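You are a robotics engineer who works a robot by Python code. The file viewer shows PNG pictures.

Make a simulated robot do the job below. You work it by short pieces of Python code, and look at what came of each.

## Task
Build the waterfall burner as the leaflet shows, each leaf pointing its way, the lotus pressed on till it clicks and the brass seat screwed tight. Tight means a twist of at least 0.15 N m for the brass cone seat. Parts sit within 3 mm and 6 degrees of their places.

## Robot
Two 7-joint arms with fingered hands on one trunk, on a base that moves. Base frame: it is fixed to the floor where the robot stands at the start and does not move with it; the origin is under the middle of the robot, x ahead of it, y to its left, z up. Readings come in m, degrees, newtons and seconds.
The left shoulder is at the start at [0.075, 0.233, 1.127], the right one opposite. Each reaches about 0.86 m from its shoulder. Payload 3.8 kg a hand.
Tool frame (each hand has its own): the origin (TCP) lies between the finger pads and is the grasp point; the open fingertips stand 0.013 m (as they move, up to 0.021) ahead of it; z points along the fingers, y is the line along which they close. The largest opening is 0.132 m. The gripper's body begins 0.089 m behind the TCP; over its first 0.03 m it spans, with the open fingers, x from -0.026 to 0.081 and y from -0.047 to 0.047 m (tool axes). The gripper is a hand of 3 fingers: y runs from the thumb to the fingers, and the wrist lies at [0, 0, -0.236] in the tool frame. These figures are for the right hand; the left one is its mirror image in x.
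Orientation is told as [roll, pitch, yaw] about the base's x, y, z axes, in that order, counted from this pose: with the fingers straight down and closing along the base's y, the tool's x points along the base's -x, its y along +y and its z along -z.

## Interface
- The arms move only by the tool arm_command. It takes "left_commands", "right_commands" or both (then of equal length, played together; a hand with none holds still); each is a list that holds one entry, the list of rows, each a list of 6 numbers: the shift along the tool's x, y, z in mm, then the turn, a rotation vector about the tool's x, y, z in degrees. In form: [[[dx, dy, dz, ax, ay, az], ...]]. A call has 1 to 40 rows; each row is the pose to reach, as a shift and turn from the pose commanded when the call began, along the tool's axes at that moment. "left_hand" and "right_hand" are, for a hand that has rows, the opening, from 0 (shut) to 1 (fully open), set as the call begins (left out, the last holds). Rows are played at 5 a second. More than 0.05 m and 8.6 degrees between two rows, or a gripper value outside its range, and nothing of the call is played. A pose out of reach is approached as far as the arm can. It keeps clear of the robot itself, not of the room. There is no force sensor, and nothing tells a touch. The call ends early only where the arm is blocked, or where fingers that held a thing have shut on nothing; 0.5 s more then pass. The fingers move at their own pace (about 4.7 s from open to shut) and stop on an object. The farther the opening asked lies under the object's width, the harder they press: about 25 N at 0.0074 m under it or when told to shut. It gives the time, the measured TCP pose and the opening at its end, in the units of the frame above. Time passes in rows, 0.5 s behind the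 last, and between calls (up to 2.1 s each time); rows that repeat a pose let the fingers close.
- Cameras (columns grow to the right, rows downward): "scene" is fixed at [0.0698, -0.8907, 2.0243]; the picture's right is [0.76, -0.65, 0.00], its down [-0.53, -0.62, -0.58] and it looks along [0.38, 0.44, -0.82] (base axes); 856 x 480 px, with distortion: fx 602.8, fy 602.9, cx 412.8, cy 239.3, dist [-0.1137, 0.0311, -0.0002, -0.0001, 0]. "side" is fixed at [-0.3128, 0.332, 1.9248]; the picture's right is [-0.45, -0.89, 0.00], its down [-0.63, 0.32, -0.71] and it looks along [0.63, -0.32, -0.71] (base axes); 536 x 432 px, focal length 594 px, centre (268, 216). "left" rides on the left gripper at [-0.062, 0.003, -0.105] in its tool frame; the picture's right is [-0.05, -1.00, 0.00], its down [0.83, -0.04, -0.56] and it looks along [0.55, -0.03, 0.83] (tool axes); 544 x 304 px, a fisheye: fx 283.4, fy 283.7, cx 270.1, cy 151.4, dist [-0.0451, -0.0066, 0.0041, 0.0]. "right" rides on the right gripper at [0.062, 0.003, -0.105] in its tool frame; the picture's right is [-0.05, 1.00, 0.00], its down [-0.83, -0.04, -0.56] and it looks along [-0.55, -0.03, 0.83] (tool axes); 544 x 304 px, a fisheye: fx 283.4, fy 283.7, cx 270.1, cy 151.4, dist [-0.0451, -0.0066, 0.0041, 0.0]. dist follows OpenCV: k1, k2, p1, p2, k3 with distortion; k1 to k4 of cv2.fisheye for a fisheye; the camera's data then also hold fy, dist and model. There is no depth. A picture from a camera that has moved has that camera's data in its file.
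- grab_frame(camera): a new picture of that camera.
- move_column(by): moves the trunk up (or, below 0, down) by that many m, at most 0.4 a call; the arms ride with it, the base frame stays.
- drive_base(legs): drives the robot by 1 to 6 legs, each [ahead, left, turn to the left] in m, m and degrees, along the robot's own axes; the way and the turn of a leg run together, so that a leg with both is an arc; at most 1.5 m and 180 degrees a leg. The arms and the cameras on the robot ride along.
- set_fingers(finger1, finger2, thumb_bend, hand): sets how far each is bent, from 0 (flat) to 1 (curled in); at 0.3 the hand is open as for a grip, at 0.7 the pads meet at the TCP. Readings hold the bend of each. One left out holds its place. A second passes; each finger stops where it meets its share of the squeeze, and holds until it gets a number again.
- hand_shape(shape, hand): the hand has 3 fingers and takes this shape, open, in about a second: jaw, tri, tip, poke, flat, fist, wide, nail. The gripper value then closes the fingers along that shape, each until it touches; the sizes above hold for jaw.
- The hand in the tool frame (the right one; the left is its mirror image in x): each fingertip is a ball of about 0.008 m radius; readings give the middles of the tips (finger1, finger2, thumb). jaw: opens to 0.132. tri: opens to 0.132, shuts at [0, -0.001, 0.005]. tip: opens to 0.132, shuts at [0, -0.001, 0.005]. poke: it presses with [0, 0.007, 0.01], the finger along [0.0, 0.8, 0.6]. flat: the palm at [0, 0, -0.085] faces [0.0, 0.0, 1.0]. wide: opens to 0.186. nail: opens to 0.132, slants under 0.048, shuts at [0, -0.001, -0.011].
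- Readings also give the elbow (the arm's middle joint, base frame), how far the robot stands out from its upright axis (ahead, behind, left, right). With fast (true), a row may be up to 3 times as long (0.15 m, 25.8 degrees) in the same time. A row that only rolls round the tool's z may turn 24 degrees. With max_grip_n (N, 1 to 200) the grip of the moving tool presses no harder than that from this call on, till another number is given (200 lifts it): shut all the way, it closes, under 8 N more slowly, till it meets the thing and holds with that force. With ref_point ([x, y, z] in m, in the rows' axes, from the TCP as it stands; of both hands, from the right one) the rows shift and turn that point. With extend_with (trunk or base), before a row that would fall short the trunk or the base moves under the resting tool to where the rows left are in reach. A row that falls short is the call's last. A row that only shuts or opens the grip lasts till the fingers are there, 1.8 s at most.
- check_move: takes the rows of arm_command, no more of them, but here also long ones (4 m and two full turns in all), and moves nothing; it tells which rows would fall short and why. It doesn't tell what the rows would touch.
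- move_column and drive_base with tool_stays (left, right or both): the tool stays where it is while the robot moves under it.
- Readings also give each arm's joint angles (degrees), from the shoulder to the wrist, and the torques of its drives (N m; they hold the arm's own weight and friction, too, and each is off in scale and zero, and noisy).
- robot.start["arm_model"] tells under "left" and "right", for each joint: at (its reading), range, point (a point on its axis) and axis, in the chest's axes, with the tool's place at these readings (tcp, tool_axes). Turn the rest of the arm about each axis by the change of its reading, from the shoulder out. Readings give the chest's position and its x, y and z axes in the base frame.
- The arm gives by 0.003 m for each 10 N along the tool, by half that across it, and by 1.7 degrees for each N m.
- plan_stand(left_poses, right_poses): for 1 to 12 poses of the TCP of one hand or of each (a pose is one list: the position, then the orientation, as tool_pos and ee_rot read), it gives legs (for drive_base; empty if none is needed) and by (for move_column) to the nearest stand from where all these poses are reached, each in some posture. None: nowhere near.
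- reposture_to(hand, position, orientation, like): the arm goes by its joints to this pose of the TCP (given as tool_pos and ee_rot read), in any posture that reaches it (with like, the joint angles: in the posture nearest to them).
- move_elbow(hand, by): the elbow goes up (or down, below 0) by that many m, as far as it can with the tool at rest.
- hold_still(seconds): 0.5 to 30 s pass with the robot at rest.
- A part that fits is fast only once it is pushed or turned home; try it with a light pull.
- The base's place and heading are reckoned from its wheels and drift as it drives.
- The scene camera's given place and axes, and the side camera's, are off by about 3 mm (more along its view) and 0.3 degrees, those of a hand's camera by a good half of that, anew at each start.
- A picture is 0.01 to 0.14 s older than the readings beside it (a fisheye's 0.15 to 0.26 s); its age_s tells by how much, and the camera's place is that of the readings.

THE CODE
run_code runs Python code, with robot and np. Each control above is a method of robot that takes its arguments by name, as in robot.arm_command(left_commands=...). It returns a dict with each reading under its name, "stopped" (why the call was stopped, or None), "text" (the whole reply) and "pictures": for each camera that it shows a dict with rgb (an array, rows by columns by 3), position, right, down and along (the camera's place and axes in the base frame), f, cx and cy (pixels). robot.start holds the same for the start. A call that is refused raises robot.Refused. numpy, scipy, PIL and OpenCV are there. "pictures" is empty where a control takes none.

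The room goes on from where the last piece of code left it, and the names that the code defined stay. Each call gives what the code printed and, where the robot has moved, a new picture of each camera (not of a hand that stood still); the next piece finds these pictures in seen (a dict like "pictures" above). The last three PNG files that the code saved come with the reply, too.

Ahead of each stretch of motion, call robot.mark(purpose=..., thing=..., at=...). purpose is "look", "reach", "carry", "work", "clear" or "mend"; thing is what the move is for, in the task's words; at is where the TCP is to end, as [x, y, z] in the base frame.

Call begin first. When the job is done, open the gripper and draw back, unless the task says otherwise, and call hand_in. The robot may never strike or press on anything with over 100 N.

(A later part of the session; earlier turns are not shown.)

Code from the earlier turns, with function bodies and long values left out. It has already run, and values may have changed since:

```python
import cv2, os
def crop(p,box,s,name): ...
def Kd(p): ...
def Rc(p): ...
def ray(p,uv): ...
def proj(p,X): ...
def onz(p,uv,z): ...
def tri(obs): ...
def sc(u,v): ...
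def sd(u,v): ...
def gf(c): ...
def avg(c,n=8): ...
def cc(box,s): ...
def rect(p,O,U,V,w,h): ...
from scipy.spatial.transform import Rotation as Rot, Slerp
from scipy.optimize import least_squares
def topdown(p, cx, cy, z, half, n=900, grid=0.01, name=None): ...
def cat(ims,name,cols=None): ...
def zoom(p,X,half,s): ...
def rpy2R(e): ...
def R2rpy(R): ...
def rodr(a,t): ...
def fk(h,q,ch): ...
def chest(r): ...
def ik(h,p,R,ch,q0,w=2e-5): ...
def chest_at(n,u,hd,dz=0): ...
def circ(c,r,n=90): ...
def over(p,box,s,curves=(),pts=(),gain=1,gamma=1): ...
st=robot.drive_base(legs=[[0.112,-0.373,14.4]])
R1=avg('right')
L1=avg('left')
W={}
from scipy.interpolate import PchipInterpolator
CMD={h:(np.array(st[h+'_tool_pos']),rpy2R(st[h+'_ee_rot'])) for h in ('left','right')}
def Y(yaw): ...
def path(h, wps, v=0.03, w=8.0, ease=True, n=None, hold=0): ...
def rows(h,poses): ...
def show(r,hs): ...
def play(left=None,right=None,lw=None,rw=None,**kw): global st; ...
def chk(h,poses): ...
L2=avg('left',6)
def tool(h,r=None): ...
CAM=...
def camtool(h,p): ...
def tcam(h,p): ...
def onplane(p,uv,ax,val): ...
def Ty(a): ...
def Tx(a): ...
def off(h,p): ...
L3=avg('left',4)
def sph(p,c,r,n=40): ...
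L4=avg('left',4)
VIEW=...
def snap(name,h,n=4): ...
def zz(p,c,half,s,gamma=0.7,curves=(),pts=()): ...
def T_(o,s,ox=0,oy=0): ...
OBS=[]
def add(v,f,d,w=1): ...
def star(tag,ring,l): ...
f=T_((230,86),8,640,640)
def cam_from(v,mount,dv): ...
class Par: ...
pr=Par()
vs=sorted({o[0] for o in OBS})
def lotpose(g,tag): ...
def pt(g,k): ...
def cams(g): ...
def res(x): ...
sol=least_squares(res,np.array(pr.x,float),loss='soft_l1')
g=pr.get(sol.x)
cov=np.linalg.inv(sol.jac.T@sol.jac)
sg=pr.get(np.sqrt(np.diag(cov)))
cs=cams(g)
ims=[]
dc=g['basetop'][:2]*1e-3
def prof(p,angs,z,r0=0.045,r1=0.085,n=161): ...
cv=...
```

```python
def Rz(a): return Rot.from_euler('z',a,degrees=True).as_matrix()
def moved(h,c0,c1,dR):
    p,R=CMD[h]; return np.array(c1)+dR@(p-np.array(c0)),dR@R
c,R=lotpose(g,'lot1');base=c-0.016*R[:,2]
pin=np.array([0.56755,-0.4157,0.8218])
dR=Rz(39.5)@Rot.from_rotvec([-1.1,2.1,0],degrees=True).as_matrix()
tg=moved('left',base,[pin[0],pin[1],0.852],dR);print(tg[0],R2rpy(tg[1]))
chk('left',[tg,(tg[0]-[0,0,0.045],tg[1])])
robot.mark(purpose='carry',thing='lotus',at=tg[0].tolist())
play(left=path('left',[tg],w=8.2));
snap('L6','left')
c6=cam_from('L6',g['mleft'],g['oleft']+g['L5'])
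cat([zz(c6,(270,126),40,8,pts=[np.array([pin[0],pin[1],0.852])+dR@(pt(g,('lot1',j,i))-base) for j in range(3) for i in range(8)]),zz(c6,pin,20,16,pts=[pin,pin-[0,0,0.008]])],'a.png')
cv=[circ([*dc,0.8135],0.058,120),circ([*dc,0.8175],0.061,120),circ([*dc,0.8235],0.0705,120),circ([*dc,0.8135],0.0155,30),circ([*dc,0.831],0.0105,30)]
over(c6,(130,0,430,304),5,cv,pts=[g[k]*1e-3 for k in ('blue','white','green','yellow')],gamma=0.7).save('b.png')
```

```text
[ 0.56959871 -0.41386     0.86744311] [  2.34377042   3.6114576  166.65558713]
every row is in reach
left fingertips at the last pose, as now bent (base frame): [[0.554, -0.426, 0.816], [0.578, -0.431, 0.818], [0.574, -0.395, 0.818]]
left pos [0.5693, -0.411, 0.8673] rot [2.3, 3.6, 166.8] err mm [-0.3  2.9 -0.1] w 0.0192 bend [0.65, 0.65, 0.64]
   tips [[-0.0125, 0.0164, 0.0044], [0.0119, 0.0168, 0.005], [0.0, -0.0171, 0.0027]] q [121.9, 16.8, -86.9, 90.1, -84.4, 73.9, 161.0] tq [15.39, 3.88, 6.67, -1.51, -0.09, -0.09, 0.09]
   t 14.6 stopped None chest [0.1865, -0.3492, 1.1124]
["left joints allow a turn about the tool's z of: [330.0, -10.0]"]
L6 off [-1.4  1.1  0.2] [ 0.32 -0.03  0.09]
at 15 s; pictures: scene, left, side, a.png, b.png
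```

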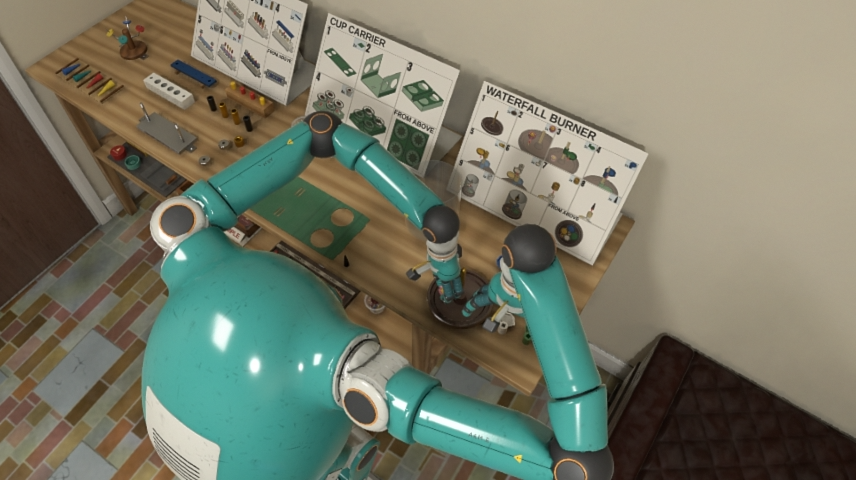

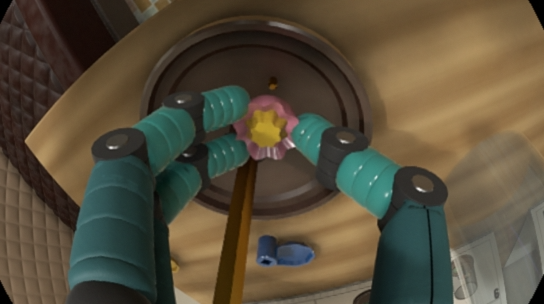

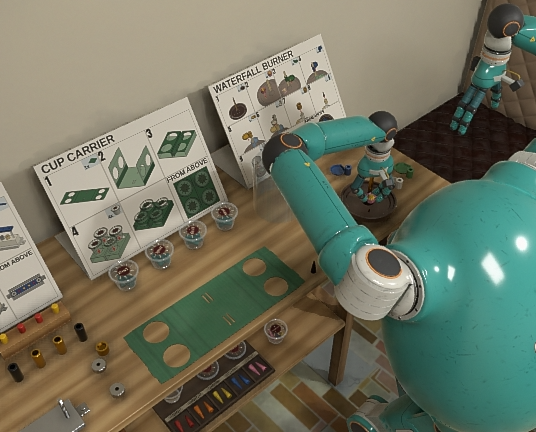

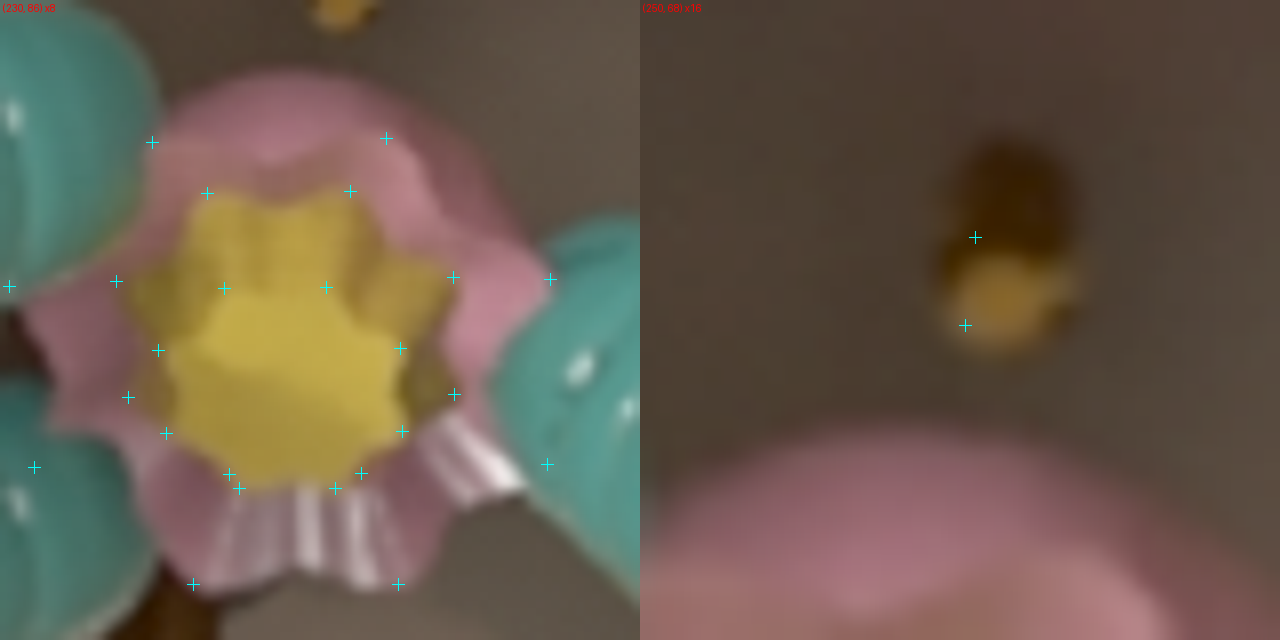

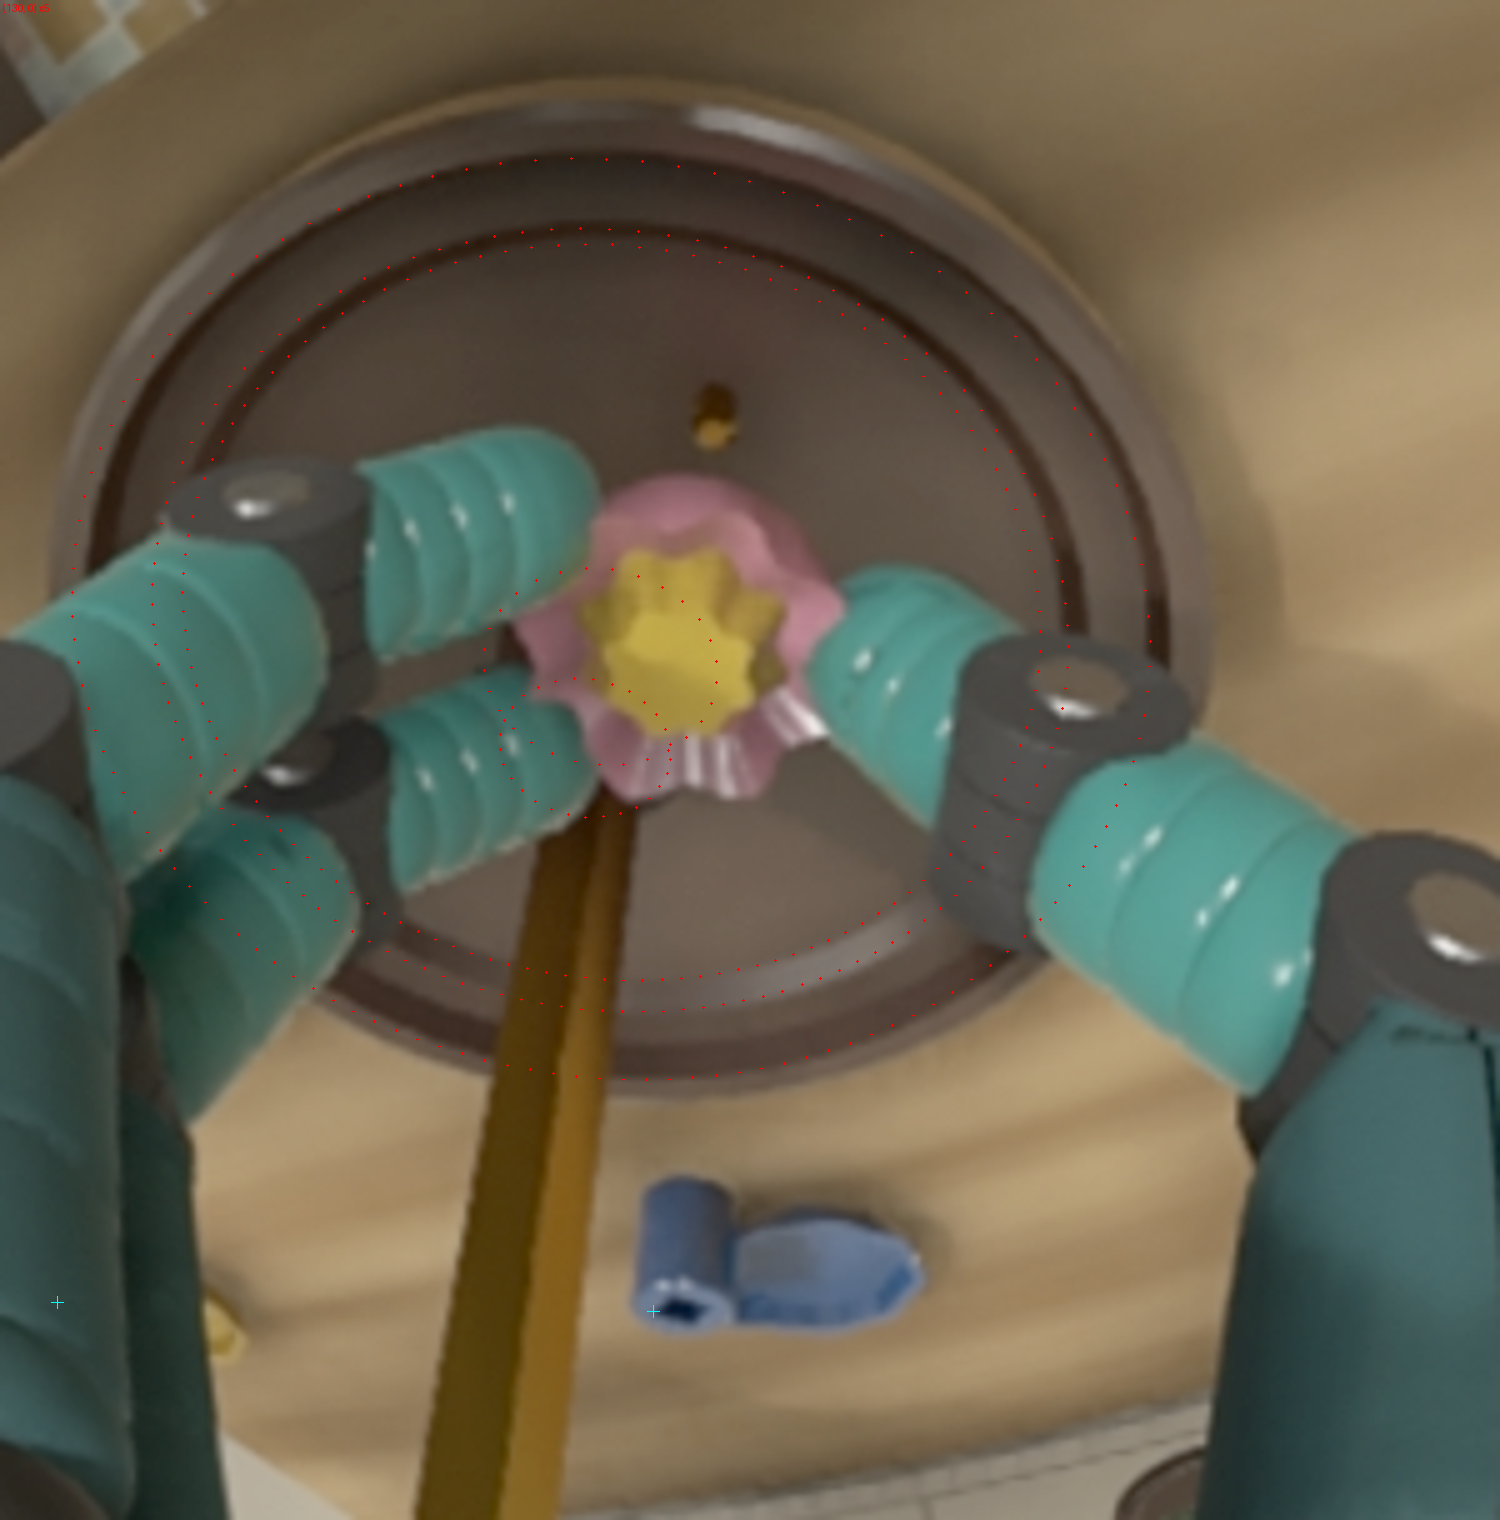

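```python
from scipy.ndimage import map_coordinates, gaussian_filter1d
add('L6',T_((250,66),16,640),dict(pintop=(1000,298),pinbase=(1012,195)))
add('L6',cc((130,0),5),dict(blue=(681,1308)))
def samp(p,uv):
    return np.stack([map_coordinates(p['rgb'][...,c].astype(float),[uv[...,1],uv[...,0]],order=1,mode='nearest') for c in range(3)],-1)
ss=np.arange(-6,6.01,0.25)
def edges(p,X,Xo,feat,sign,rng=2.5,thr=1.0,ok=None,Xt=None):
    # X on the edge, Xt a bit along it, Xo a bit to the 'plus' side
    uv=proj(p,X);t=proj(p,Xt)-uv;n=np.c_[-t[:,1],t[:,0]];n/=np.linalg.norm(n,axis=1,keepdims=True);n*=np.sign(np.sum(n*(proj(p,Xo)-uv),1))[:,None]
    c=samp(p,uv[:,None]+ss[None,:,None]*n[:,None]);d=gaussian_filter1d(feat(c),2.5,axis=1,order=1)*4
    d=np.abs(d) if sign==0 else d*sign
    out=[];H,W_=p['rgb'].shape[:2]
    for i in range(len(X)):
        if not(4<uv[i,0]<W_-5 and 4<uv[i,1]<H-5):continue
        m=np.where(np.abs(ss)<=rng)[0];j=m[np.argmax(d[i,m])]
        if j in(m[0],m[-1]) or d[i,j]<thr or (ok and not ok(c[i],j)):continue
        s=ss[j]+0.125*(d[i,j-1]-d[i,j+1])/(d[i,j-1]-2*d[i,j]+d[i,j+1]);out.append((i,uv[i]+s*n[i],n[i]))
    if not out: return None
    return np.array([o[0] for o in out]),np.array([o[1] for o in out]),np.array([o[2] for o in out])
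gray=lambda c:c@[0.3,0.59,0.11]
def brown(c,j):
    c=c[max(j-10,0):j+11];return np.all(c[:,0]>c[:,1]*1.08)&np.all(c[:,0]<125)&(np.mean(c[:,2]/c[:,0])>0.45)
def dishpt(g,k,t,dr=0):
    d=g['dish']*1e-3
    if k<10:
        r,z=g['rings'][2*k:2*k+2]*1e-3;return np.c_[d[0]+(r+dr)*np.cos(t),d[1]+(r+dr)*np.sin(t),d[2]+z+0*t]
    a=np.radians(g['dyaw'][0]+45+90*(k-10));r=g['rodw'][0]*1e-3/np.sqrt(2)
    return np.c_[d[0]+r*np.cos(a)+0*t,d[1]+r*np.sin(a)+0*t,d[2]+t]
def rodcol(c,j):
    a,b=c[max(j-8,0)],c[min(j+8,len(c)-1)];return min(a[2]/a[0],b[2]/b[0])<0.2 and a[0]>a[1]*1.05 and b[0]>b[1]*1.05
def dish_edges(g,v,p,rng,zmin=0.02):
    E=[];t=np.linspace(0,2*np.pi,72,endpoint=False)
    for k,sgn in enumerate([-1,1,-1,1,1,-1]):
        tt=t if k<4 else t[::3]
        X=dishpt(g,k,tt)
        if k<4:
            a=proj(p,dishpt(g,k//2*2,tt));b=proj(p,dishpt(g,k//2*2+1,tt));tn=proj(p,dishpt(g,k//2*2,tt+.01))-a;n=np.c_[-tn[:,1],tn[:,0]];n/=np.linalg.norm(n,axis=1,keepdims=True)
            n*=np.sign(np.sum(n*(proj(p,dishpt(g,k//2*2,tt,.001))-a),1))[:,None];tt=tt[np.sum((b-a)*n,1)>2.5]
        else:
            w=p['position']-X;tt=tt[(w[:,0]*np.cos(tt)+w[:,1]*np.sin(tt))>0]
        if len(tt)==0:continue
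        e=edges(p,dishpt(g,k,tt),dishpt(g,k,tt,0.001),gray,sgn,rng,2.0,brown,dishpt(g,k,tt+.01))
        if e:E.append((v,k,tt[e[0]],e[1],e[2]))
    w=p['position'][:2]-g['dish'][:2]*1e-3;va=np.degrees(np.arctan2(w[1],w[0]));tt=np.linspace(zmin,0.113,24)
    da=(g['dyaw'][0]+45+90*np.arange(4)-va+180)%360-180
    for k in range(4):
        if abs(da[k])>127 or 37<abs(da[k])<53:continue
        X=dishpt(g,10+k,tt);e=edges(p,X,X+np.r_[-w[1],w[0],0]*.01,gray,0,rng,2.0,rodcol,X+[0,0,.001])
        if e:E.append((v,10+k,tt[e[0]],e[1],e[2]))
    return E
G=dict(g);G['L6']=g['L5']+[0,0,0,0,0,-0.7];G['dish']=np.array([601.5,-435.85,813.5]);G['dyaw']=np.array([14.3]);G['rodw']=np.array([7.5])
G['rings']=np.array([58,0,61,4,69,4,70.5,10,15.5,0,10.5,17.5]);G['pin']=np.array([567.55,-415.7,8.3])
for k in ('pintop','pinbase','basetop'):G.pop(k)
vs=sorted({o[0] for o in OBS});pt0=pt
def pt(g,k):
    if k=='pintop':return np.r_[g['pin'][:2],g['dish'][2]+g['pin'][2]]*1e-3
    if k=='pinbase':return np.r_[g['pin'][:2],g['dish'][2]]*1e-3
    if k=='basetop':return np.r_[g['dish'][:2],g['dish'][2]+g['rings'][11]]*1e-3
    return pt0(g,k)
def solve(G,keys,fun,**kw):
    pr=Par()
    for k in keys:pr.add(k,G[k])
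    s=least_squares(lambda x:fun({**G,**pr.get(x)}),np.array(pr.x,float),loss='soft_l1',**kw)
    return {**G,**pr.get(s.x)},pr.get(np.sqrt(np.abs(np.diag(np.linalg.pinv(s.jac.T@s.jac))))),s
def res(g):
    cs=cams(g);r=[(proj(cs[v],pt(g,k))-uv)*w/0.5 for v,k,uv,w in OBS]
    r+=[np.sum((proj(cs[v],dishpt(g,k,t))-uv)*n,1)/0.6 for v,k,t,uv,n in ED]
    for v in vs: r.append(g[v]/[.7,.7,.7,.25,.25,.25])
    for h in CAM: r.append(g['m'+h]/[1,1,1,.25,.25,.25])
    r.append(g['oright']/[2,2,2,.2,.2,.2]);r.append(g['oleft']/[.01,.01,.01,.2,.2,.2]);q=g['rings'];r.append(np.array([q[1],q[9],q[3]-q[5]])/.1)
    return np.concatenate(r)
ED=[];G,_,_=solve(G,['L6'],res)
for rng in (3,2):
    cs=cams(G);ED=sum([dish_edges(G,v,cs[v],rng) for v in vs],[]);G,SG,s=solve(G,list(G),res,max_nfev=15)
for k in G:print(k,G[k].round(2),SG[k].round(2))
cs=cams(G)
for v in vs:
    e=np.concatenate([np.sum((proj(cs[v],dishpt(G,k,t))-uv)*n,1) for vv,k,t,uv,n in ED if vv==v]);print(v,len(e),np.median(np.abs(e)).round(2))
for v,k,uv,w in OBS:
    if isinstance(k,str): print(v,k,(proj(cs[v],pt(G,k))-uv).round(1),end='; ')
def dcurves(g): return [dishpt(g,k,np.linspace(0,2*np.pi,100 if k<4 else 30)) for k in range(6)]+[dishpt(g,10+k,np.linspace(.018,.118,21)) for k in range(4)]
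over(cs['L6'],(130,0,430,304),5,dcurves(G),gamma=0.7).save('b.png')
c,R=lotpose(G,'lot1');A=Rc(cs['L6']).T@Rc(cs['L5']);c=cs['L6']['position']+A@(c-cs['L5']['position']);R=A@R
print('\nlotus base',c-0.016*R[:,2],'axis',R[:,2])
```

```text
L1 [-0.35  0.1   0.06  0.05 -0.1  -0.08] [0.78 0.68 0.67 0.21 0.22 0.2 ]
L2 [ 0.83  0.03 -0.35  0.18 -0.07 -0.06] [0.52 0.49 0.51 0.18 0.15 0.18]
L3 [-0.09 -0.48  0.66 -0.17 -0.04  0.3 ] [0.53 0.53 0.62 0.2  0.18 0.22]
L5 [-0.45  1.45 -0.39  0.04 -0.01  0.37] [0.53 0.58 0.48 0.15 0.16 0.22]
R1 [-0.18  0.01  0.16  0.   -0.09  0.02] [0.72 0.69 0.72 0.22 0.23 0.22]
mleft [ 1.9   0.43  0.35  0.   -0.24  0.  ] [0.83 0.72 1.06 0.13 0.16 0.22]
mright [ 0.37  0.1  -0.34  0.01 -0.06 -0.02] [1.06 0.97 1.05 0.21 0.22 0.22]
oright [-2.07  0.07  1.66  0.   -0.05  0.01] [2.07 1.68 2.26 0.18 0.19 0.19]
oleft [ 0.   -0.   -0.    0.07 -0.05  0.01] [0.01 0.01 0.01 0.14 0.13 0.18]
white [ 623.17 -552.02  828.61] [1.25 1.41 1.6 ]
green [ 645.07 -605.86  828.5 ] [1.52 1.7  1.7 ]
yellow [ 736.91 -593.34  828.97] [1.77 1.8  1.79]
blue [ 735.06 -454.8   828.84] [1.6  1.28 1.73]
lot0 [ 562.03 -332.76  819.77  114.75] [0.69 0.7  1.82 0.4 ]
lot1 [ 566.54 -415.66  873.06    1.29   -2.41  110.15] [0.92 0.98 1.86 0.96 1.11 0.53]
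shape [ 6.77  9.7  15.1   1.44 -3.71] [0.1  0.13 0.18 0.21 0.22]
L6 [ 0.54 -0.45 -0.04  0.02  0.15 -1.14] [0.6  0.62 0.47 0.15 0.2  0.33]
dish [ 601.73 -435.05  814.59] [0.78 0.82 1.52]
dyaw [14.77] [0.61]
rodw [7.69] [0.06]
rings [ 5.783e+01  5.000e-02  6.067e+01  4.160e+00  6.827e+01  4.160e+00
  7.012e+01  1.020e+01  1.588e+01 -1.000e-02  1.065e+01  1.750e+01] [0.31 0.11 0.32 0.21 0.37 0.21 0.38 0.22 0.16 0.1  0.22 0.31]
pin [ 567.58 -414.89    8.97] [0.77 0.78 0.41]
L1 119 0.13
L2 150 0.11
L3 72 0.1
L5 171 0.12
L6 162 0.1
R1 92 0.1
L1 pintop [0.  0.4]; L1 pinbase [-0.2 -0.2]; L2 pintop [-0.4 -0.2]; L2 pinbase [-0.   0.4]; L3 pintop [-0.6 -0.1]; L3 pinbase [-0.1  0.2]; L5 pintop [-0.2 -0.9]; L5 pinbase [-0.1  0.4]; R1 pintop [0.3 0.1]; R1 pinbase [-0.  -0.2]; L1 basetop [-0. -0.]; L2 basetop [0.2 0.4]; L3 basetop [0.1 0.3]; R1 basetop [0.  0.2]; L1 white [ 0.1 -0.1]; L1 green [ 0.1 -0. ]; L1 yellow [-0.1  0. ]; R1 white [0.1 0.2]; R1 green [ 0.  -0.3]; R1 yellow [-0.1 -0. ]; R1 blue [0.  0.4]; L2 white [-0.1 -0.1]; L2 blue [-0.3 -0.4]; L5 white [-0.1 -0. ]; L5 green [0.1 0.1]; L5 yellow [0.1 0.1]; L6 pintop [0.4 1.6]; L6 pinbase [0.3 1.9]; L6 blue [-0.   0.2]; 
lotus base [ 0.56921479 -0.41641064  0.85266441] axis [-0.00105844 -0.00495977  1.00006266]
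at 15 s; pictures: b.png
```

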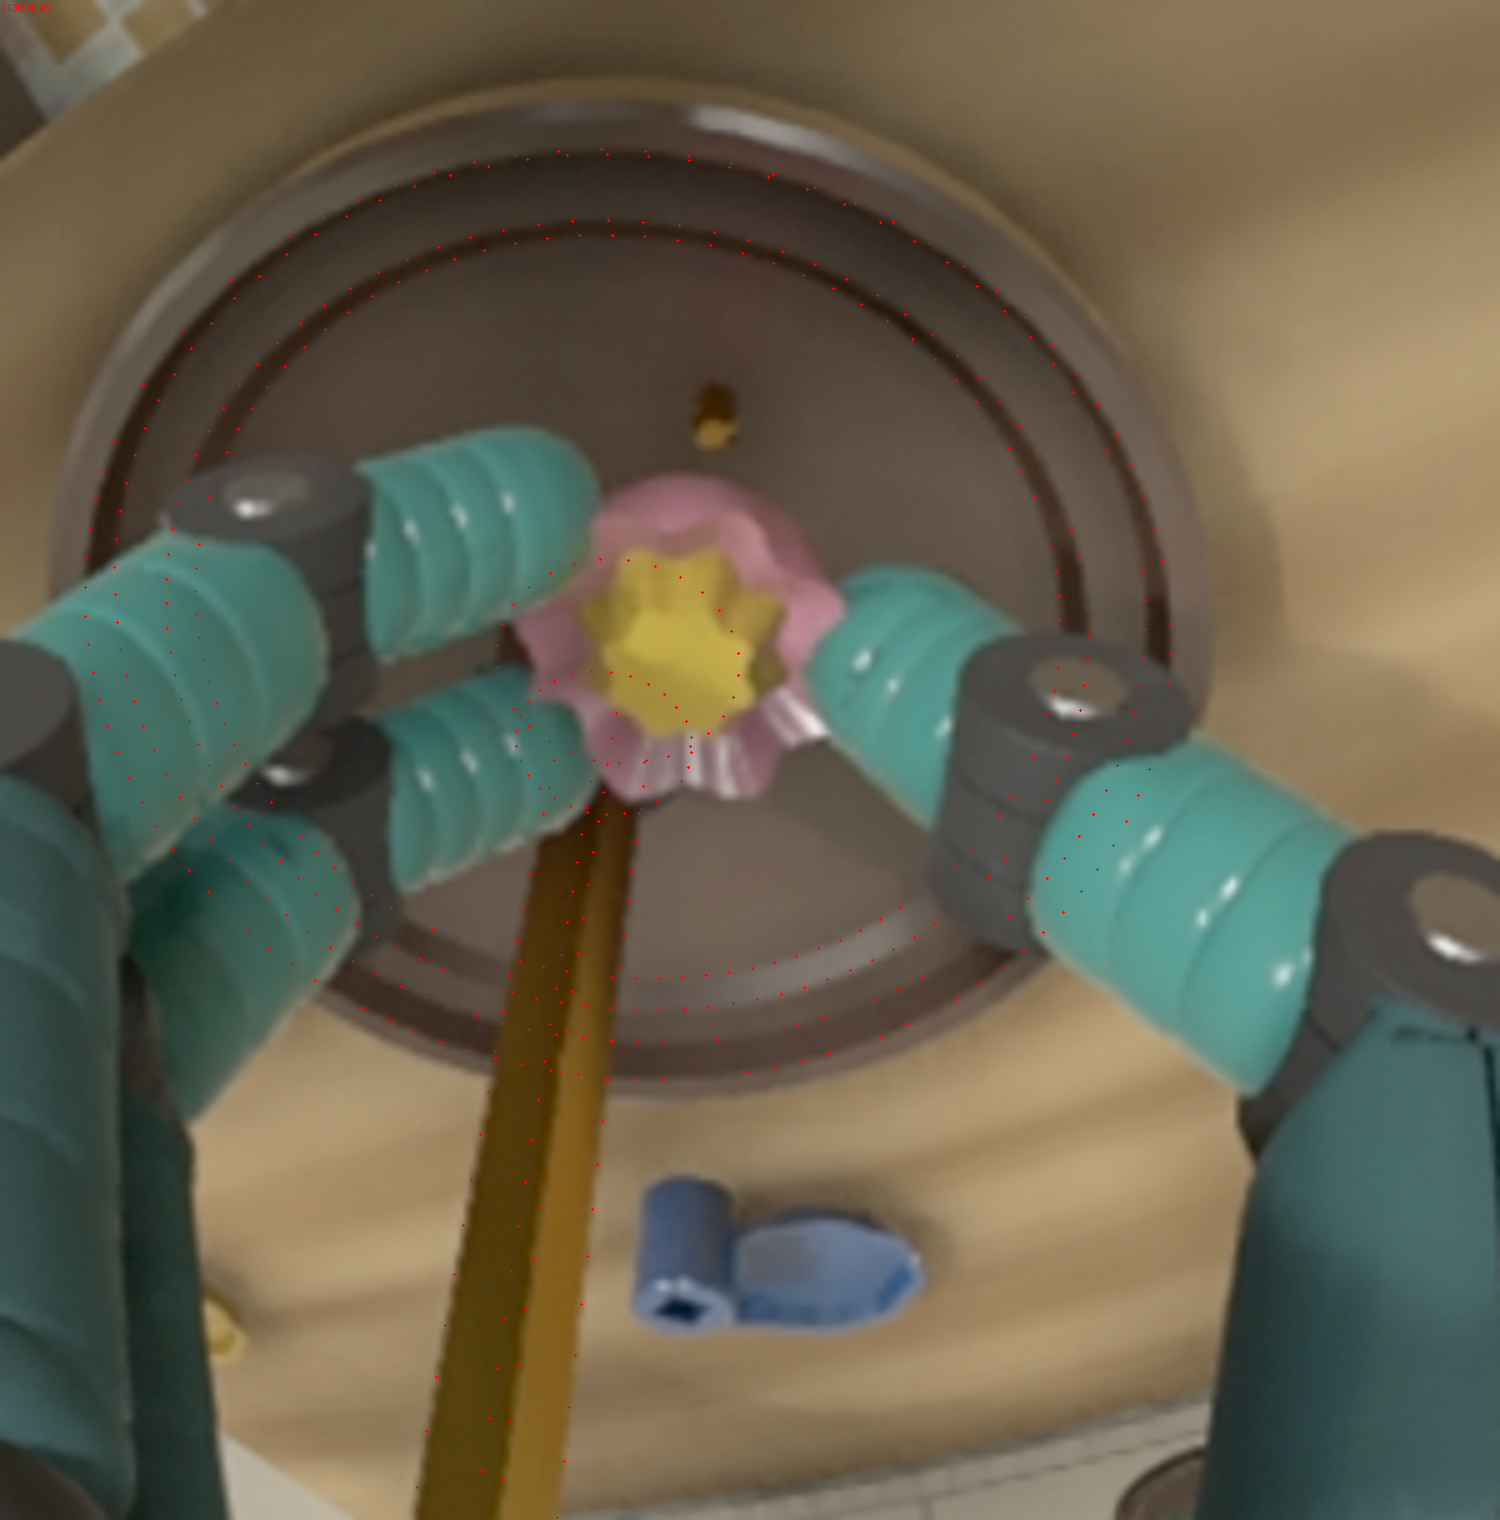

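```python
def shift(a,b,box):
    A=gray(a['rgb'][box[1]:box[3],box[0]:box[2]].astype(np.float32)).astype(np.float32);B=gray(b['rgb'][box[1]:box[3],box[0]:box[2]].astype(np.float32)).astype(np.float32)
    return cv2.findTransformECC(A,B,np.eye(2,3,dtype=np.float32),cv2.MOTION_TRANSLATION)[1][:,2].round(2)
N=avg('left',4);box=(250,222,330,280)
print(st['pictures'].keys(),[shift(L6,q,box) for q in (N,seen['left'])],N['age_s'],N['position'],L6['position'])
if 'left' in st['pictures']:print(shift(L6,st['pictures']['left'],box),st['pictures']['left']['position'])
print(np.round(proj(c6,pin)-20))
for v in vs:
    p=VIEW[v][0];print(v,((cs[v]['position']-p['position'])*1e3).round(1),Rot.from_matrix(Rc(cs[v]).T@Rc(p)).as_rotvec(degrees=True).round(2))
```

```text
dict_keys([]) [array([ 0., -0.], dtype=float32), array([-0., -0.], dtype=float32)] 0.203 [ 0.5023 -0.3965  0.9687] [ 0.5023 -0.3965  0.9687]
[250.  68.]
L1 [-2.  -0.4  0.7] [ 0.2  -0.35 -0.25]
L2 [ 0.3 -3.2 -0.8] [ 0.09 -0.09  0.01]
L3 [ 0.7 -3.1  0.4] [-0.06  0.01  0.27]
L5 [ 1.4 -1.8 -0. ] [0.01 0.1  0.15]
L6 [ 4.2 -0.6 -0.4] [-0.17  0.36 -1.23]
R1 [-3.6 -0.9  1.9] [-0.02 -0.26  0.06]
at 15 s; pictures: none, as the robot has not moved
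```

```python
st=robot.hold_still(seconds=0.5);show(st,['left'])
N=avg('left',4);print(shift(L6,N,box),N['position'],off('left',N))
OBS[:]=[o for o in OBS if not(o[0]=='L6' and o[1] in('pintop','pinbase'))]
add('L6',T_((250,68),16,640),dict(pintop=(1000,298),pinbase=(1012,195)))
G,SG,s=solve(G,list(G),res,max_nfev=15);cs=cams(G)
for k in G:print(k,G[k].round(2))
for v,k,uv,w in OBS:
    if k in('pintop','pinbase'): print(v,k,(proj(cs[v],pt(G,k))-uv).round(1),end='; ')
c,R=lotpose(G,'lot1');A=Rc(cs['L6']).T@Rc(cs['L5']);c=cs['L6']['position']+A@(c-cs['L5']['position']);R=A@R
print('\nlotus base',c-0.016*R[:,2],'axis',R[:,2])
```

```text
left pos [0.5692, -0.411, 0.8673] rot [2.1, 3.6, 166.7] err mm [-0.4  2.9 -0.1] w 0.0192 bend [0.65, 0.65, 0.64]
   tips [[-0.0125, 0.0164, 0.0044], [0.0119, 0.0168, 0.005], [0.0, -0.0171, 0.0027]] q [121.9, 16.8, -86.8, 90.1, -84.4, 74.0, 160.8] tq [15.12, 4.05, 6.96, -1.66, -0.06, -0.16, 0.04]
   t 15.1 stopped None chest [0.1865, -0.3493, 1.1124]
[-5.44 -0.69] [ 0.5022 -0.3965  0.9687] (array([-0.00151931,  0.00094478,  0.0002287 ]), array([ 0.35423439, -0.02378344, -0.07376947]))
L1 [-0.37  0.1   0.07  0.04 -0.1  -0.08]
L2 [ 0.85  0.04 -0.28  0.21 -0.06 -0.06]
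L3 [-0.05 -0.46  0.71 -0.14 -0.01  0.29]
L5 [-0.45  1.46 -0.38  0.04 -0.02  0.37]
R1 [-0.18  0.01  0.15  0.   -0.09  0.02]
mleft [ 1.85  0.39  0.33 -0.01 -0.24  0.  ]
mright [ 0.36  0.1  -0.31  0.01 -0.07 -0.03]
oright [-2.01  0.07  1.49  0.   -0.06  0.01]
oleft [ 0.   -0.   -0.    0.08 -0.06  0.01]
white [ 623.18 -551.97  828.6 ]
green [ 645.06 -605.78  828.53]
yellow [ 736.89 -593.25  829.01]
blue [ 735.05 -454.57  828.9 ]
lot0 [ 562.04 -332.68  819.84  114.75]
lot1 [ 566.52 -415.59  873.09    1.28   -2.41  110.15]
shape [ 6.77  9.7  15.1   1.44 -3.71]
L6 [ 0.46 -0.48 -0.12 -0.    0.1  -1.03]
dish [ 601.75 -435.03  814.54]
dyaw [14.81]
rodw [7.69]
rings [ 5.786e+01  4.000e-02  6.072e+01  4.140e+00  6.832e+01  4.140e+00
  7.016e+01  1.019e+01  1.587e+01 -0.000e+00  1.065e+01  1.754e+01]
pin [ 567.73 -414.94    9.02]
L1 pintop [0.1 0.3]; L1 pinbase [-0.2 -0.3]; L2 pintop [-0.3 -0.1]; L2 pinbase [0.1 0.5]; L3 pintop [-0.5  0. ]; L3 pinbase [0.  0.3]; L5 pintop [-0.1 -0.6]; L5 pinbase [-0.   0.7]; R1 pintop [0.2 0.1]; R1 pinbase [-0.1 -0.2]; L6 pintop [ 0.4 -0. ]; L6 pinbase [0.3 0.3]; 
lotus base [ 0.5691083  -0.41640748  0.85259887] axis [-0.00208924 -0.0045536   1.00006297]
at 15 s; pictures: scene, side
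```

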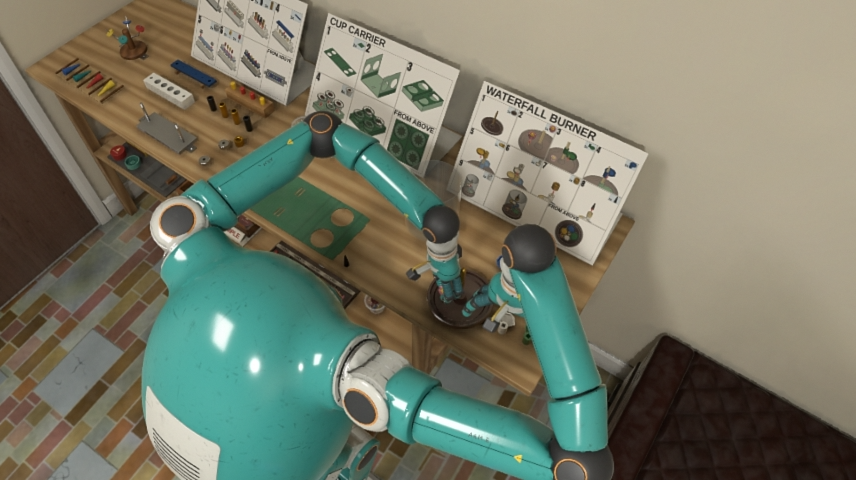

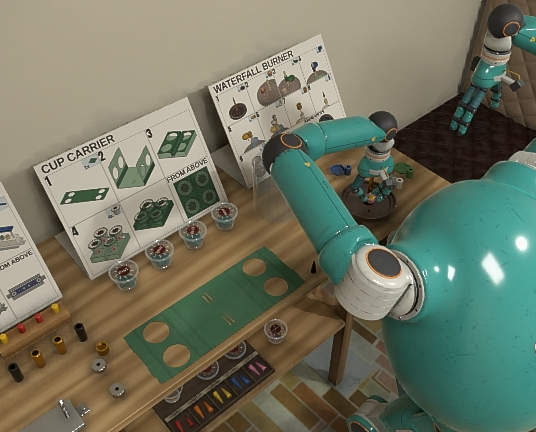

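```python
L7=N;VIEW['L7']=(L7,'left',CMD['left'])
def track(a,b,uv,h=9):
    x,y=int(round(uv[0])),int(round(uv[1]));A=gray(a['rgb'][y-h:y+h+1,x-h:x+h+1].astype(float)).astype(np.float32);B=gray(b['rgb'].astype(float)).astype(np.float32)
    m=cv2.matchTemplate(B[y-h-8:y+h+9,x-h-8:x+h+9],A,cv2.TM_CCOEFF_NORMED);l=cv2.minMaxLoc(m)[3]
    M=np.array([[1,0,x-h-8+l[0]],[0,1,y-h-8+l[1]]],np.float32);M=cv2.findTransformECC(A,B,M,cv2.MOTION_TRANSLATION,(3,50,1e-5),None,1)[1]
    return M[:,2]-[x-h,y-h]
for v,k,uv,w in list(OBS):
    if v=='L6':
        d=track(L6,L7,uv if k=='blue' else (272.5,82.5));print(k,d);OBS.append(('L7',k,uv+d,w))
vs=sorted({o[0] for o in OBS});G['L7']=np.zeros(6)
STALE={'L1':2,'R1':2,'L2':2,'L3':2,'L5':2,'L6':3}
def res(g):
    cs=cams(g);r=[(proj(cs[v],pt(g,k))-uv)*w/0.5 for v,k,uv,w in OBS]
    r+=[np.sum((proj(cs[v],dishpt(g,k,t))-uv)*n,1)/0.6 for v,k,t,uv,n in ED]
    for v in vs: r.append(g[v]/[.5,.5,.5,.12,.12,.2]/STALE.get(v,1))
    for h in CAM: r.append(g['m'+h]/[1,1,1,.25,.25,.25])
    r.append(g['oright']/[2,2,2,.2,.2,.2]);r.append(g['oleft']/[.01,.01,.01,.2,.2,.2]);q=g['rings'];r.append(np.array([q[1],q[9],q[3]-q[5]])/.1)
    return np.concatenate(r)
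G,_,_=solve(G,['L7'],res);cs=cams(G);ED=sum([dish_edges(G,v,cs[v],2.5) for v in vs],[]);G,SG,s=solve(G,list(G),res,max_nfev=15);cs=cams(G)
for k in G:print(k,G[k].round(2))
for v,k,uv,w in OBS:
    if k in('pintop','pinbase'): print(v,k,(proj(cs[v],pt(G,k))-uv).round(1),end='; ')
c,R=lotpose(G,'lot1');A=Rc(cs['L7']).T@Rc(cs['L5']);c=cs['L7']['position']+A@(c-cs['L5']['position']);R=A@R;base=c-0.016*R[:,2]
print('\nlotus base',base,'axis',R[:,2])
cat([zz(cs['L7'],(270,112),50,8,curves=[base+circ([0,0,0],0.011,40)@R.T,circ(pt(G,'pinbase'),0.0022,20),circ(pt(G,'pintop'),0.0015,20)],pts=[c+R@lotpose(G,'lot1')[1].T@(pt(G,('lot1',j,i))-lotpose(G,'lot1')[0]) for j in range(3) for i in range(8)]),zz(cs['L3'],(270,112),50,8,curves=[lotpose(G,'lot0')[0]+circ([0,0,-0.016],0.011,40)])],'a.png')
```

```text
blue [-5.41590881 -0.98356628]
pintop [-1.04693604 -0.06115723]
pinbase [-1.04693604 -0.06115723]
L1 [-0.45  0.07  0.02  0.02 -0.17 -0.11]
L2 [ 0.76 -0.03 -0.34  0.16  0.08 -0.15]
L3 [-0.26 -0.68  0.68 -0.14  0.05  0.18]
L5 [-0.79  1.32 -0.56 -0.02 -0.01  0.27]
R1 [-0.38  0.03  0.37 -0.02 -0.06 -0.04]
mleft [ 2.05  0.28  0.39  0.02 -0.2  -0.02]
mright [ 0.36  0.12 -0.37  0.02 -0.04  0.01]
oright [-2.01  0.13  1.92 -0.01 -0.04 -0.01]
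oleft [ 0.   -0.   -0.    0.14 -0.05  0.03]
white [ 623.11 -552.37  828.43]
green [ 644.97 -606.3   828.31]
yellow [ 736.93 -593.92  828.75]
blue [ 735.26 -455.59  828.39]
lot0 [ 562.1  -332.9   819.94  114.7 ]
lot1 [ 566.45 -415.77  873.04    1.26   -2.46  110.1 ]
shape [ 6.76  9.69 15.08  1.45 -3.7 ]
L6 [ 0.22 -0.68 -0.27 -0.08  0.13 -1.44]
dish [ 601.74 -435.34  814.43]
dyaw [13.97]
rodw [7.7]
rings [ 5.787e+01  3.000e-02  6.074e+01  4.130e+00  6.831e+01  4.140e+00
  7.016e+01  1.016e+01  1.587e+01 -0.000e+00  1.060e+01  1.752e+01]
pin [ 567.73 -415.1     9.18]
L7 [ 0.26 -0.01  0.    0.05 -0.02  0.06]
L1 pintop [0.1 0.2]; L1 pinbase [-0.2 -0.4]; L2 pintop [-0.3 -0.1]; L2 pinbase [0.2 0.3]; L3 pintop [-0.5  0.1]; L3 pinbase [0.1 0.2]; L5 pintop [-0.  -0.6]; L5 pinbase [0.1 0.6]; R1 pintop [0.2 0.2]; R1 pinbase [-0.1 -0.2]; L6 pintop [0.3 0. ]; L6 pinbase [0.1 0.2]; L7 pintop [ 0.  -0.2]; L7 pinbase [-0.1 -0. ]; 
lotus base [ 0.56923487 -0.41578883  0.85282624] axis [-0.00510949 -0.00684886  1.00003902]
at 15 s; pictures: a.png
```

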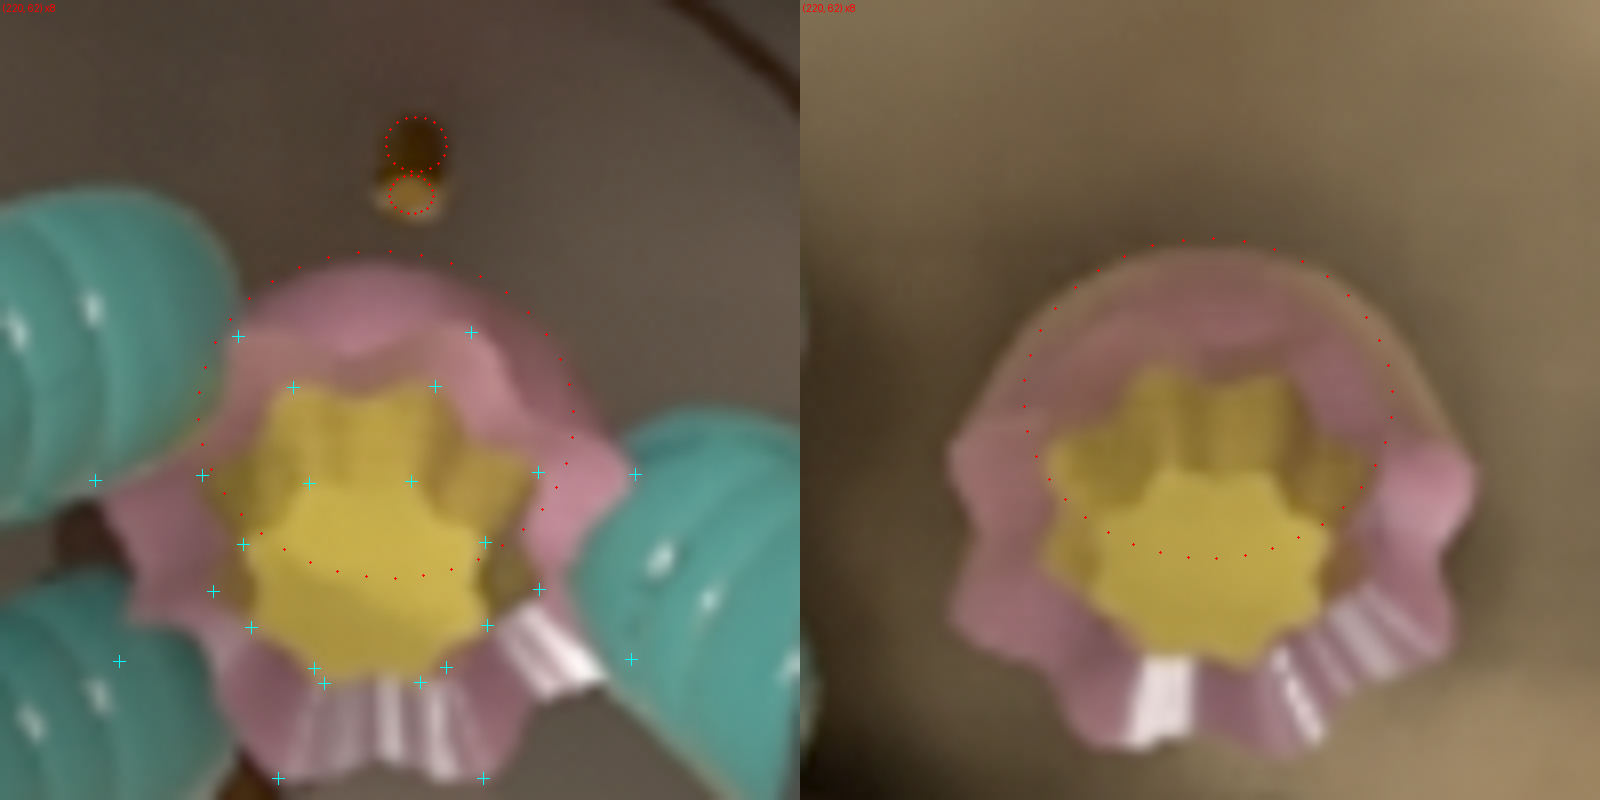

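```python
def tcam2(h,p,m):
    q=dict(p);q['position']=CAM[h]['t']+m[:3]*1e-3;q['right'],q['down'],q['along']=CAM[h]['R']@Rot.from_rotvec(np.radians(m[3:])).as_matrix().T;return q
ims=[]
for h,p in (('left',L1),('right',R1)):
    T=tcam(h,p)
    for c in robot.start[h+'_fingertips']: ims.append(zz(T,c,26,8,0.8,[sph(T,c,0.008)]))
cat(ims,'a.png',3)
# nest centre through the nominal mount
Xn=np.array([-0.0002,0.0019,0.0040]);Xc=CAM['left']['R']@(Xn-CAM['left']['t']);print(cs['L7']['position']+Rc(cs['L7']).T@Xc)
```

```text
[ 0.57104996 -0.41651889  0.86302506]
at 15 s; pictures: a.png
```

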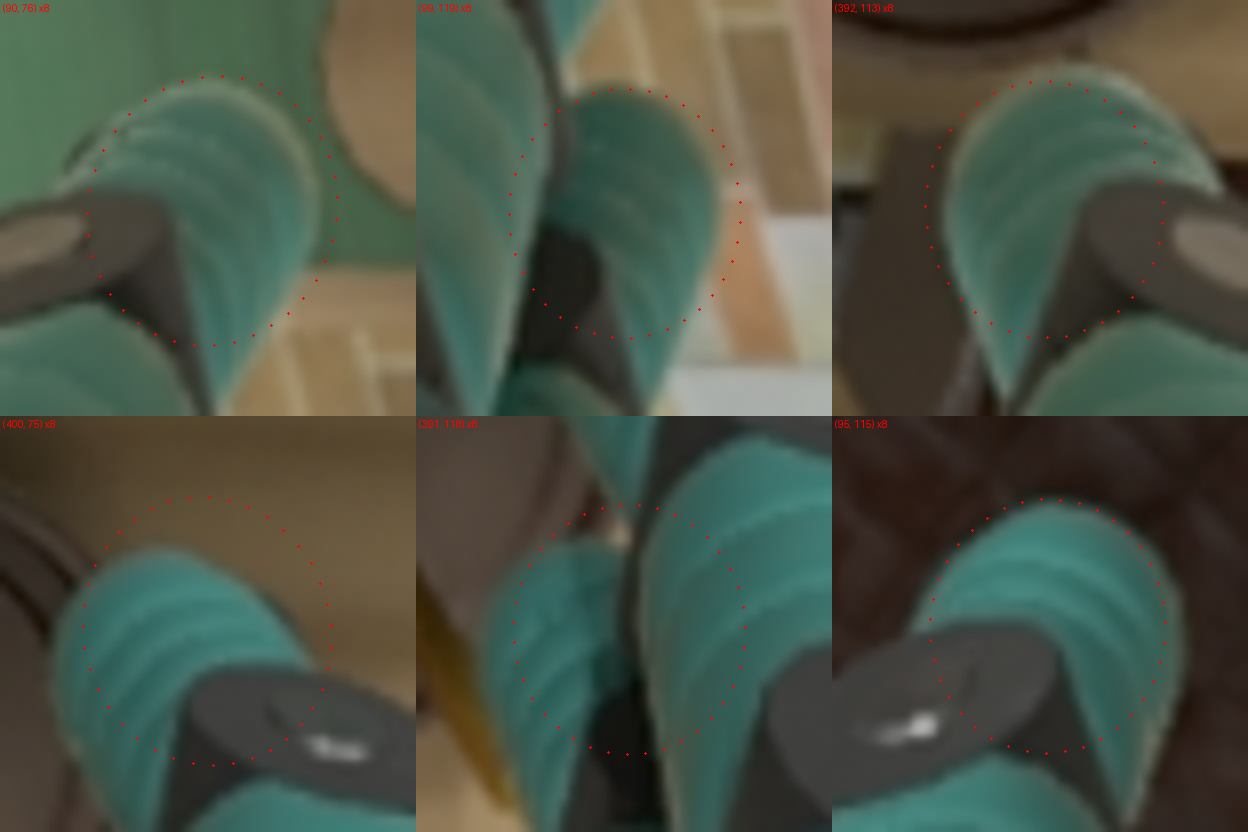

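```python
def path(h,wps,v=0.03,w=8.0,ease=True,n=None,hold=0,tail=True):
    ps=[CMD[h][0]]+[np.array(a[0],float) for a in wps];Rs=[CMD[h][1]]+[a[1] for a in wps]
    s=[0]
    for i in range(1,len(ps)):
        vi=wps[i-1][2] if len(wps[i-1])>2 else v
        s.append(s[-1]+max(np.linalg.norm(ps[i]-ps[i-1])/vi,np.degrees(Rot.from_matrix(Rs[i-1].T@Rs[i]).magnitude())/w,1e-3))
    s=np.array(s);N=n or int(np.ceil(s[-1]+(2 if ease and s[-1]>2 else 0)))
    wt=np.ones(N)
    if ease and N>=5: wt[[0,-1]]=1/3;wt[[1,-2]]=2/3
    if tail: wt=np.r_[wt,0.02]
    t=np.minimum(np.cumsum(wt)/wt.sum()*s[-1],s[-1])
    pp=PchipInterpolator(s,np.array(ps))(t);RR=Slerp(s,Rot.from_matrix(np.array(Rs)))(t).as_matrix()
    o=list(zip(pp,RR)); return o+[o[-1]]*hold
def locate(v,zmin=0.02,free_dish=False,sig=(2,2,3,.3,.3,.3),init=None):
    # camera pose of one view from the dish edges
    global G
    h=VIEW[v][1];G[v]=np.zeros(6) if init is None else np.array(init,float)
    cam=lambda g:cam_from(v,g['m'+h],g[v]+g['o'+h])
    for rng in (4,2.5,1.5):
        E=dish_edges(G,v,cam(G),rng,zmin)
        f=lambda g:np.concatenate([np.sum((proj(cam(g),dishpt(g,k,t))-uv)*n,1)/0.4 for _,k,t,uv,n in E]+[g[v]/sig])
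        G,sg,s=solve(G,[v],f)
    print(v,'dev',G[v].round(2),'sd',sg[v].round(2),'n',len(s.fun),'med',np.median(np.abs(s.fun)*.4).round(2));return cam(G)
def force(h,r1,r0):
    q=np.array(r1[h+'_joint angles']);ch=chest(r1);p,R,_=fk(h,q,ch);J=[]
    for i in range(7):
        d=np.zeros(7);d[i]=.1;p1,R1_,_=fk(h,q+d,ch);J.append(np.r_[p1-p,Rot.from_matrix(R1_@R.T).as_rotvec()]/np.radians(.1))
    dt=np.array(r1[h+'_joint torques'])-r0[h+'_joint torques'];w=1/np.array([.5,.4,.25,.2,.05,.06,.03])
    return (-np.linalg.lstsq(np.array(J)[:,:3]*w[:,None],dt*w,rcond=None)[0]).round(1)
stfree=st
p,R=CMD['left'];pz=lambda z:p+[-0.0017,0.0008,z-0.8528]
robot.mark(purpose='carry',thing='lotus',at=pz(0.8175).tolist())
play(left=path('left',[(pz(0.835),R,0.009),(pz(0.826),R,0.005),(pz(0.8175),R,0.002)]));
print('F',force('left',st,stfree))
snap('L8','left');c8=locate('L8')
cat([over(c8,(130,0,430,304),4,dcurves(G),gamma=0.7),zz(L8,(270,126),40,8)],'a.png')
```

```text
left pos [0.5676, -0.4117, 0.8308] rot [2.1, 3.6, 166.7] err mm [-0.3  1.4 -1.3] w 0.0191 bend [0.65, 0.65, 0.64]
   tips [[-0.0125, 0.0164, 0.0044], [0.0119, 0.0168, 0.005], [0.0, -0.0171, 0.0027]] q [119.0, 15.4, -89.5, 89.9, -87.6, 71.3, 161.7] tq [14.77, 4.17, 6.56, -1.21, 0.02, -0.16, 0.08]
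   t 17.6 stopped None chest [0.1864, -0.3493, 1.1124]
["left joints allow a turn about the tool's z of: [330.0, -10.0]"]
F [0.4 0.  1.1]
L8 off [-0.9  0.8  1.9] [0.22 0.04 0.01]
L8 dev [-0.32 -0.4   0.24  0.11  0.   -0.1 ] sd [0.12 0.17 0.17 0.05 0.09 0.29] n 150 med 0.11
at 18 s; pictures: scene, left, side
```

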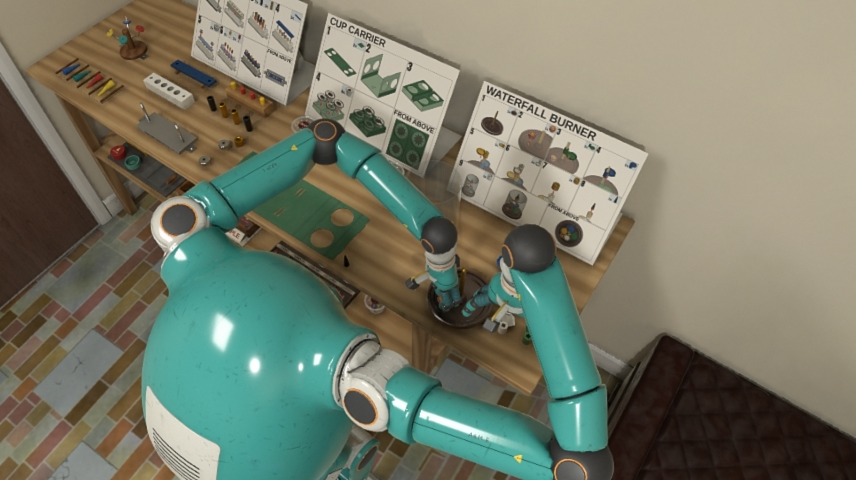

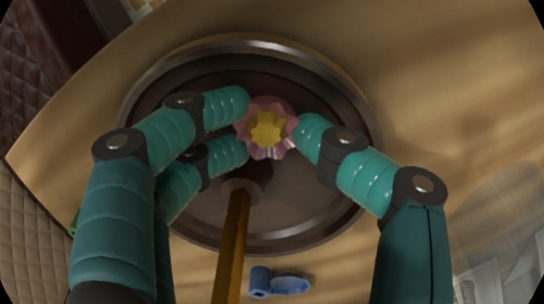

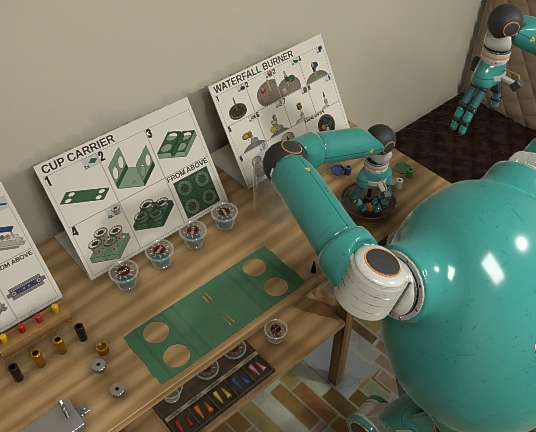

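```python
print('lotus in grip',track(L7,L8,(266,130),12))
robot.mark(purpose='work',thing='lotus',at=pz(0.8100).tolist())
play(left=path('left',[(pz(0.8100),R,0.002)],ease=False));
print('F',force('left',st,stfree))
snap('L9','left');c9=locate('L9',init=[0,0,3,0,0,0]);print('lotus in grip',track(L7,L9,(266,130),12))
cat([zz(L8,(270,126),50,7),zz(L9,(270,126),50,7)],'p1.png')
over(c9,(110,0,430,304),4,dcurves(G),gamma=0.7).save('p2.png')
```

```text
lotus in grip [0.38259888 1.47693634]
left pos [0.5672, -0.411, 0.8293] rot [2.3, 3.9, 166.5] err mm [-0.7  2.1  4.7] w 0.0195 bend [0.65, 0.65, 0.64]
   tips [[-0.0122, 0.0175, 0.0043], [0.0119, 0.0168, 0.005], [0.0, -0.0171, 0.0027]] q [118.7, 15.4, -89.6, 89.8, -88.1, 71.0, 161.7] tq [10.19, 1.99, 2.24, -0.49, 0.18, -0.05, 0.11]
   t 18.8 stopped None chest [0.1865, -0.3478, 1.1128]
["left joints allow a turn about the tool's z of: [330.0, -10.0]"]
F [ 0.5  0.4 14.6]
L9 off [1.4 1.7 5.9] [ 0.04 -0.16  0.  ]
L9 dev [ 0.33 -0.31  5.65 -0.07 -0.13 -0.06] sd [0.12 0.16 0.15 0.04 0.08 0.28] n 143 med 0.09
lotus in grip [0.85720825 3.39028931]
at 19 s; pictures: scene, side, p1.png, p2.png
```

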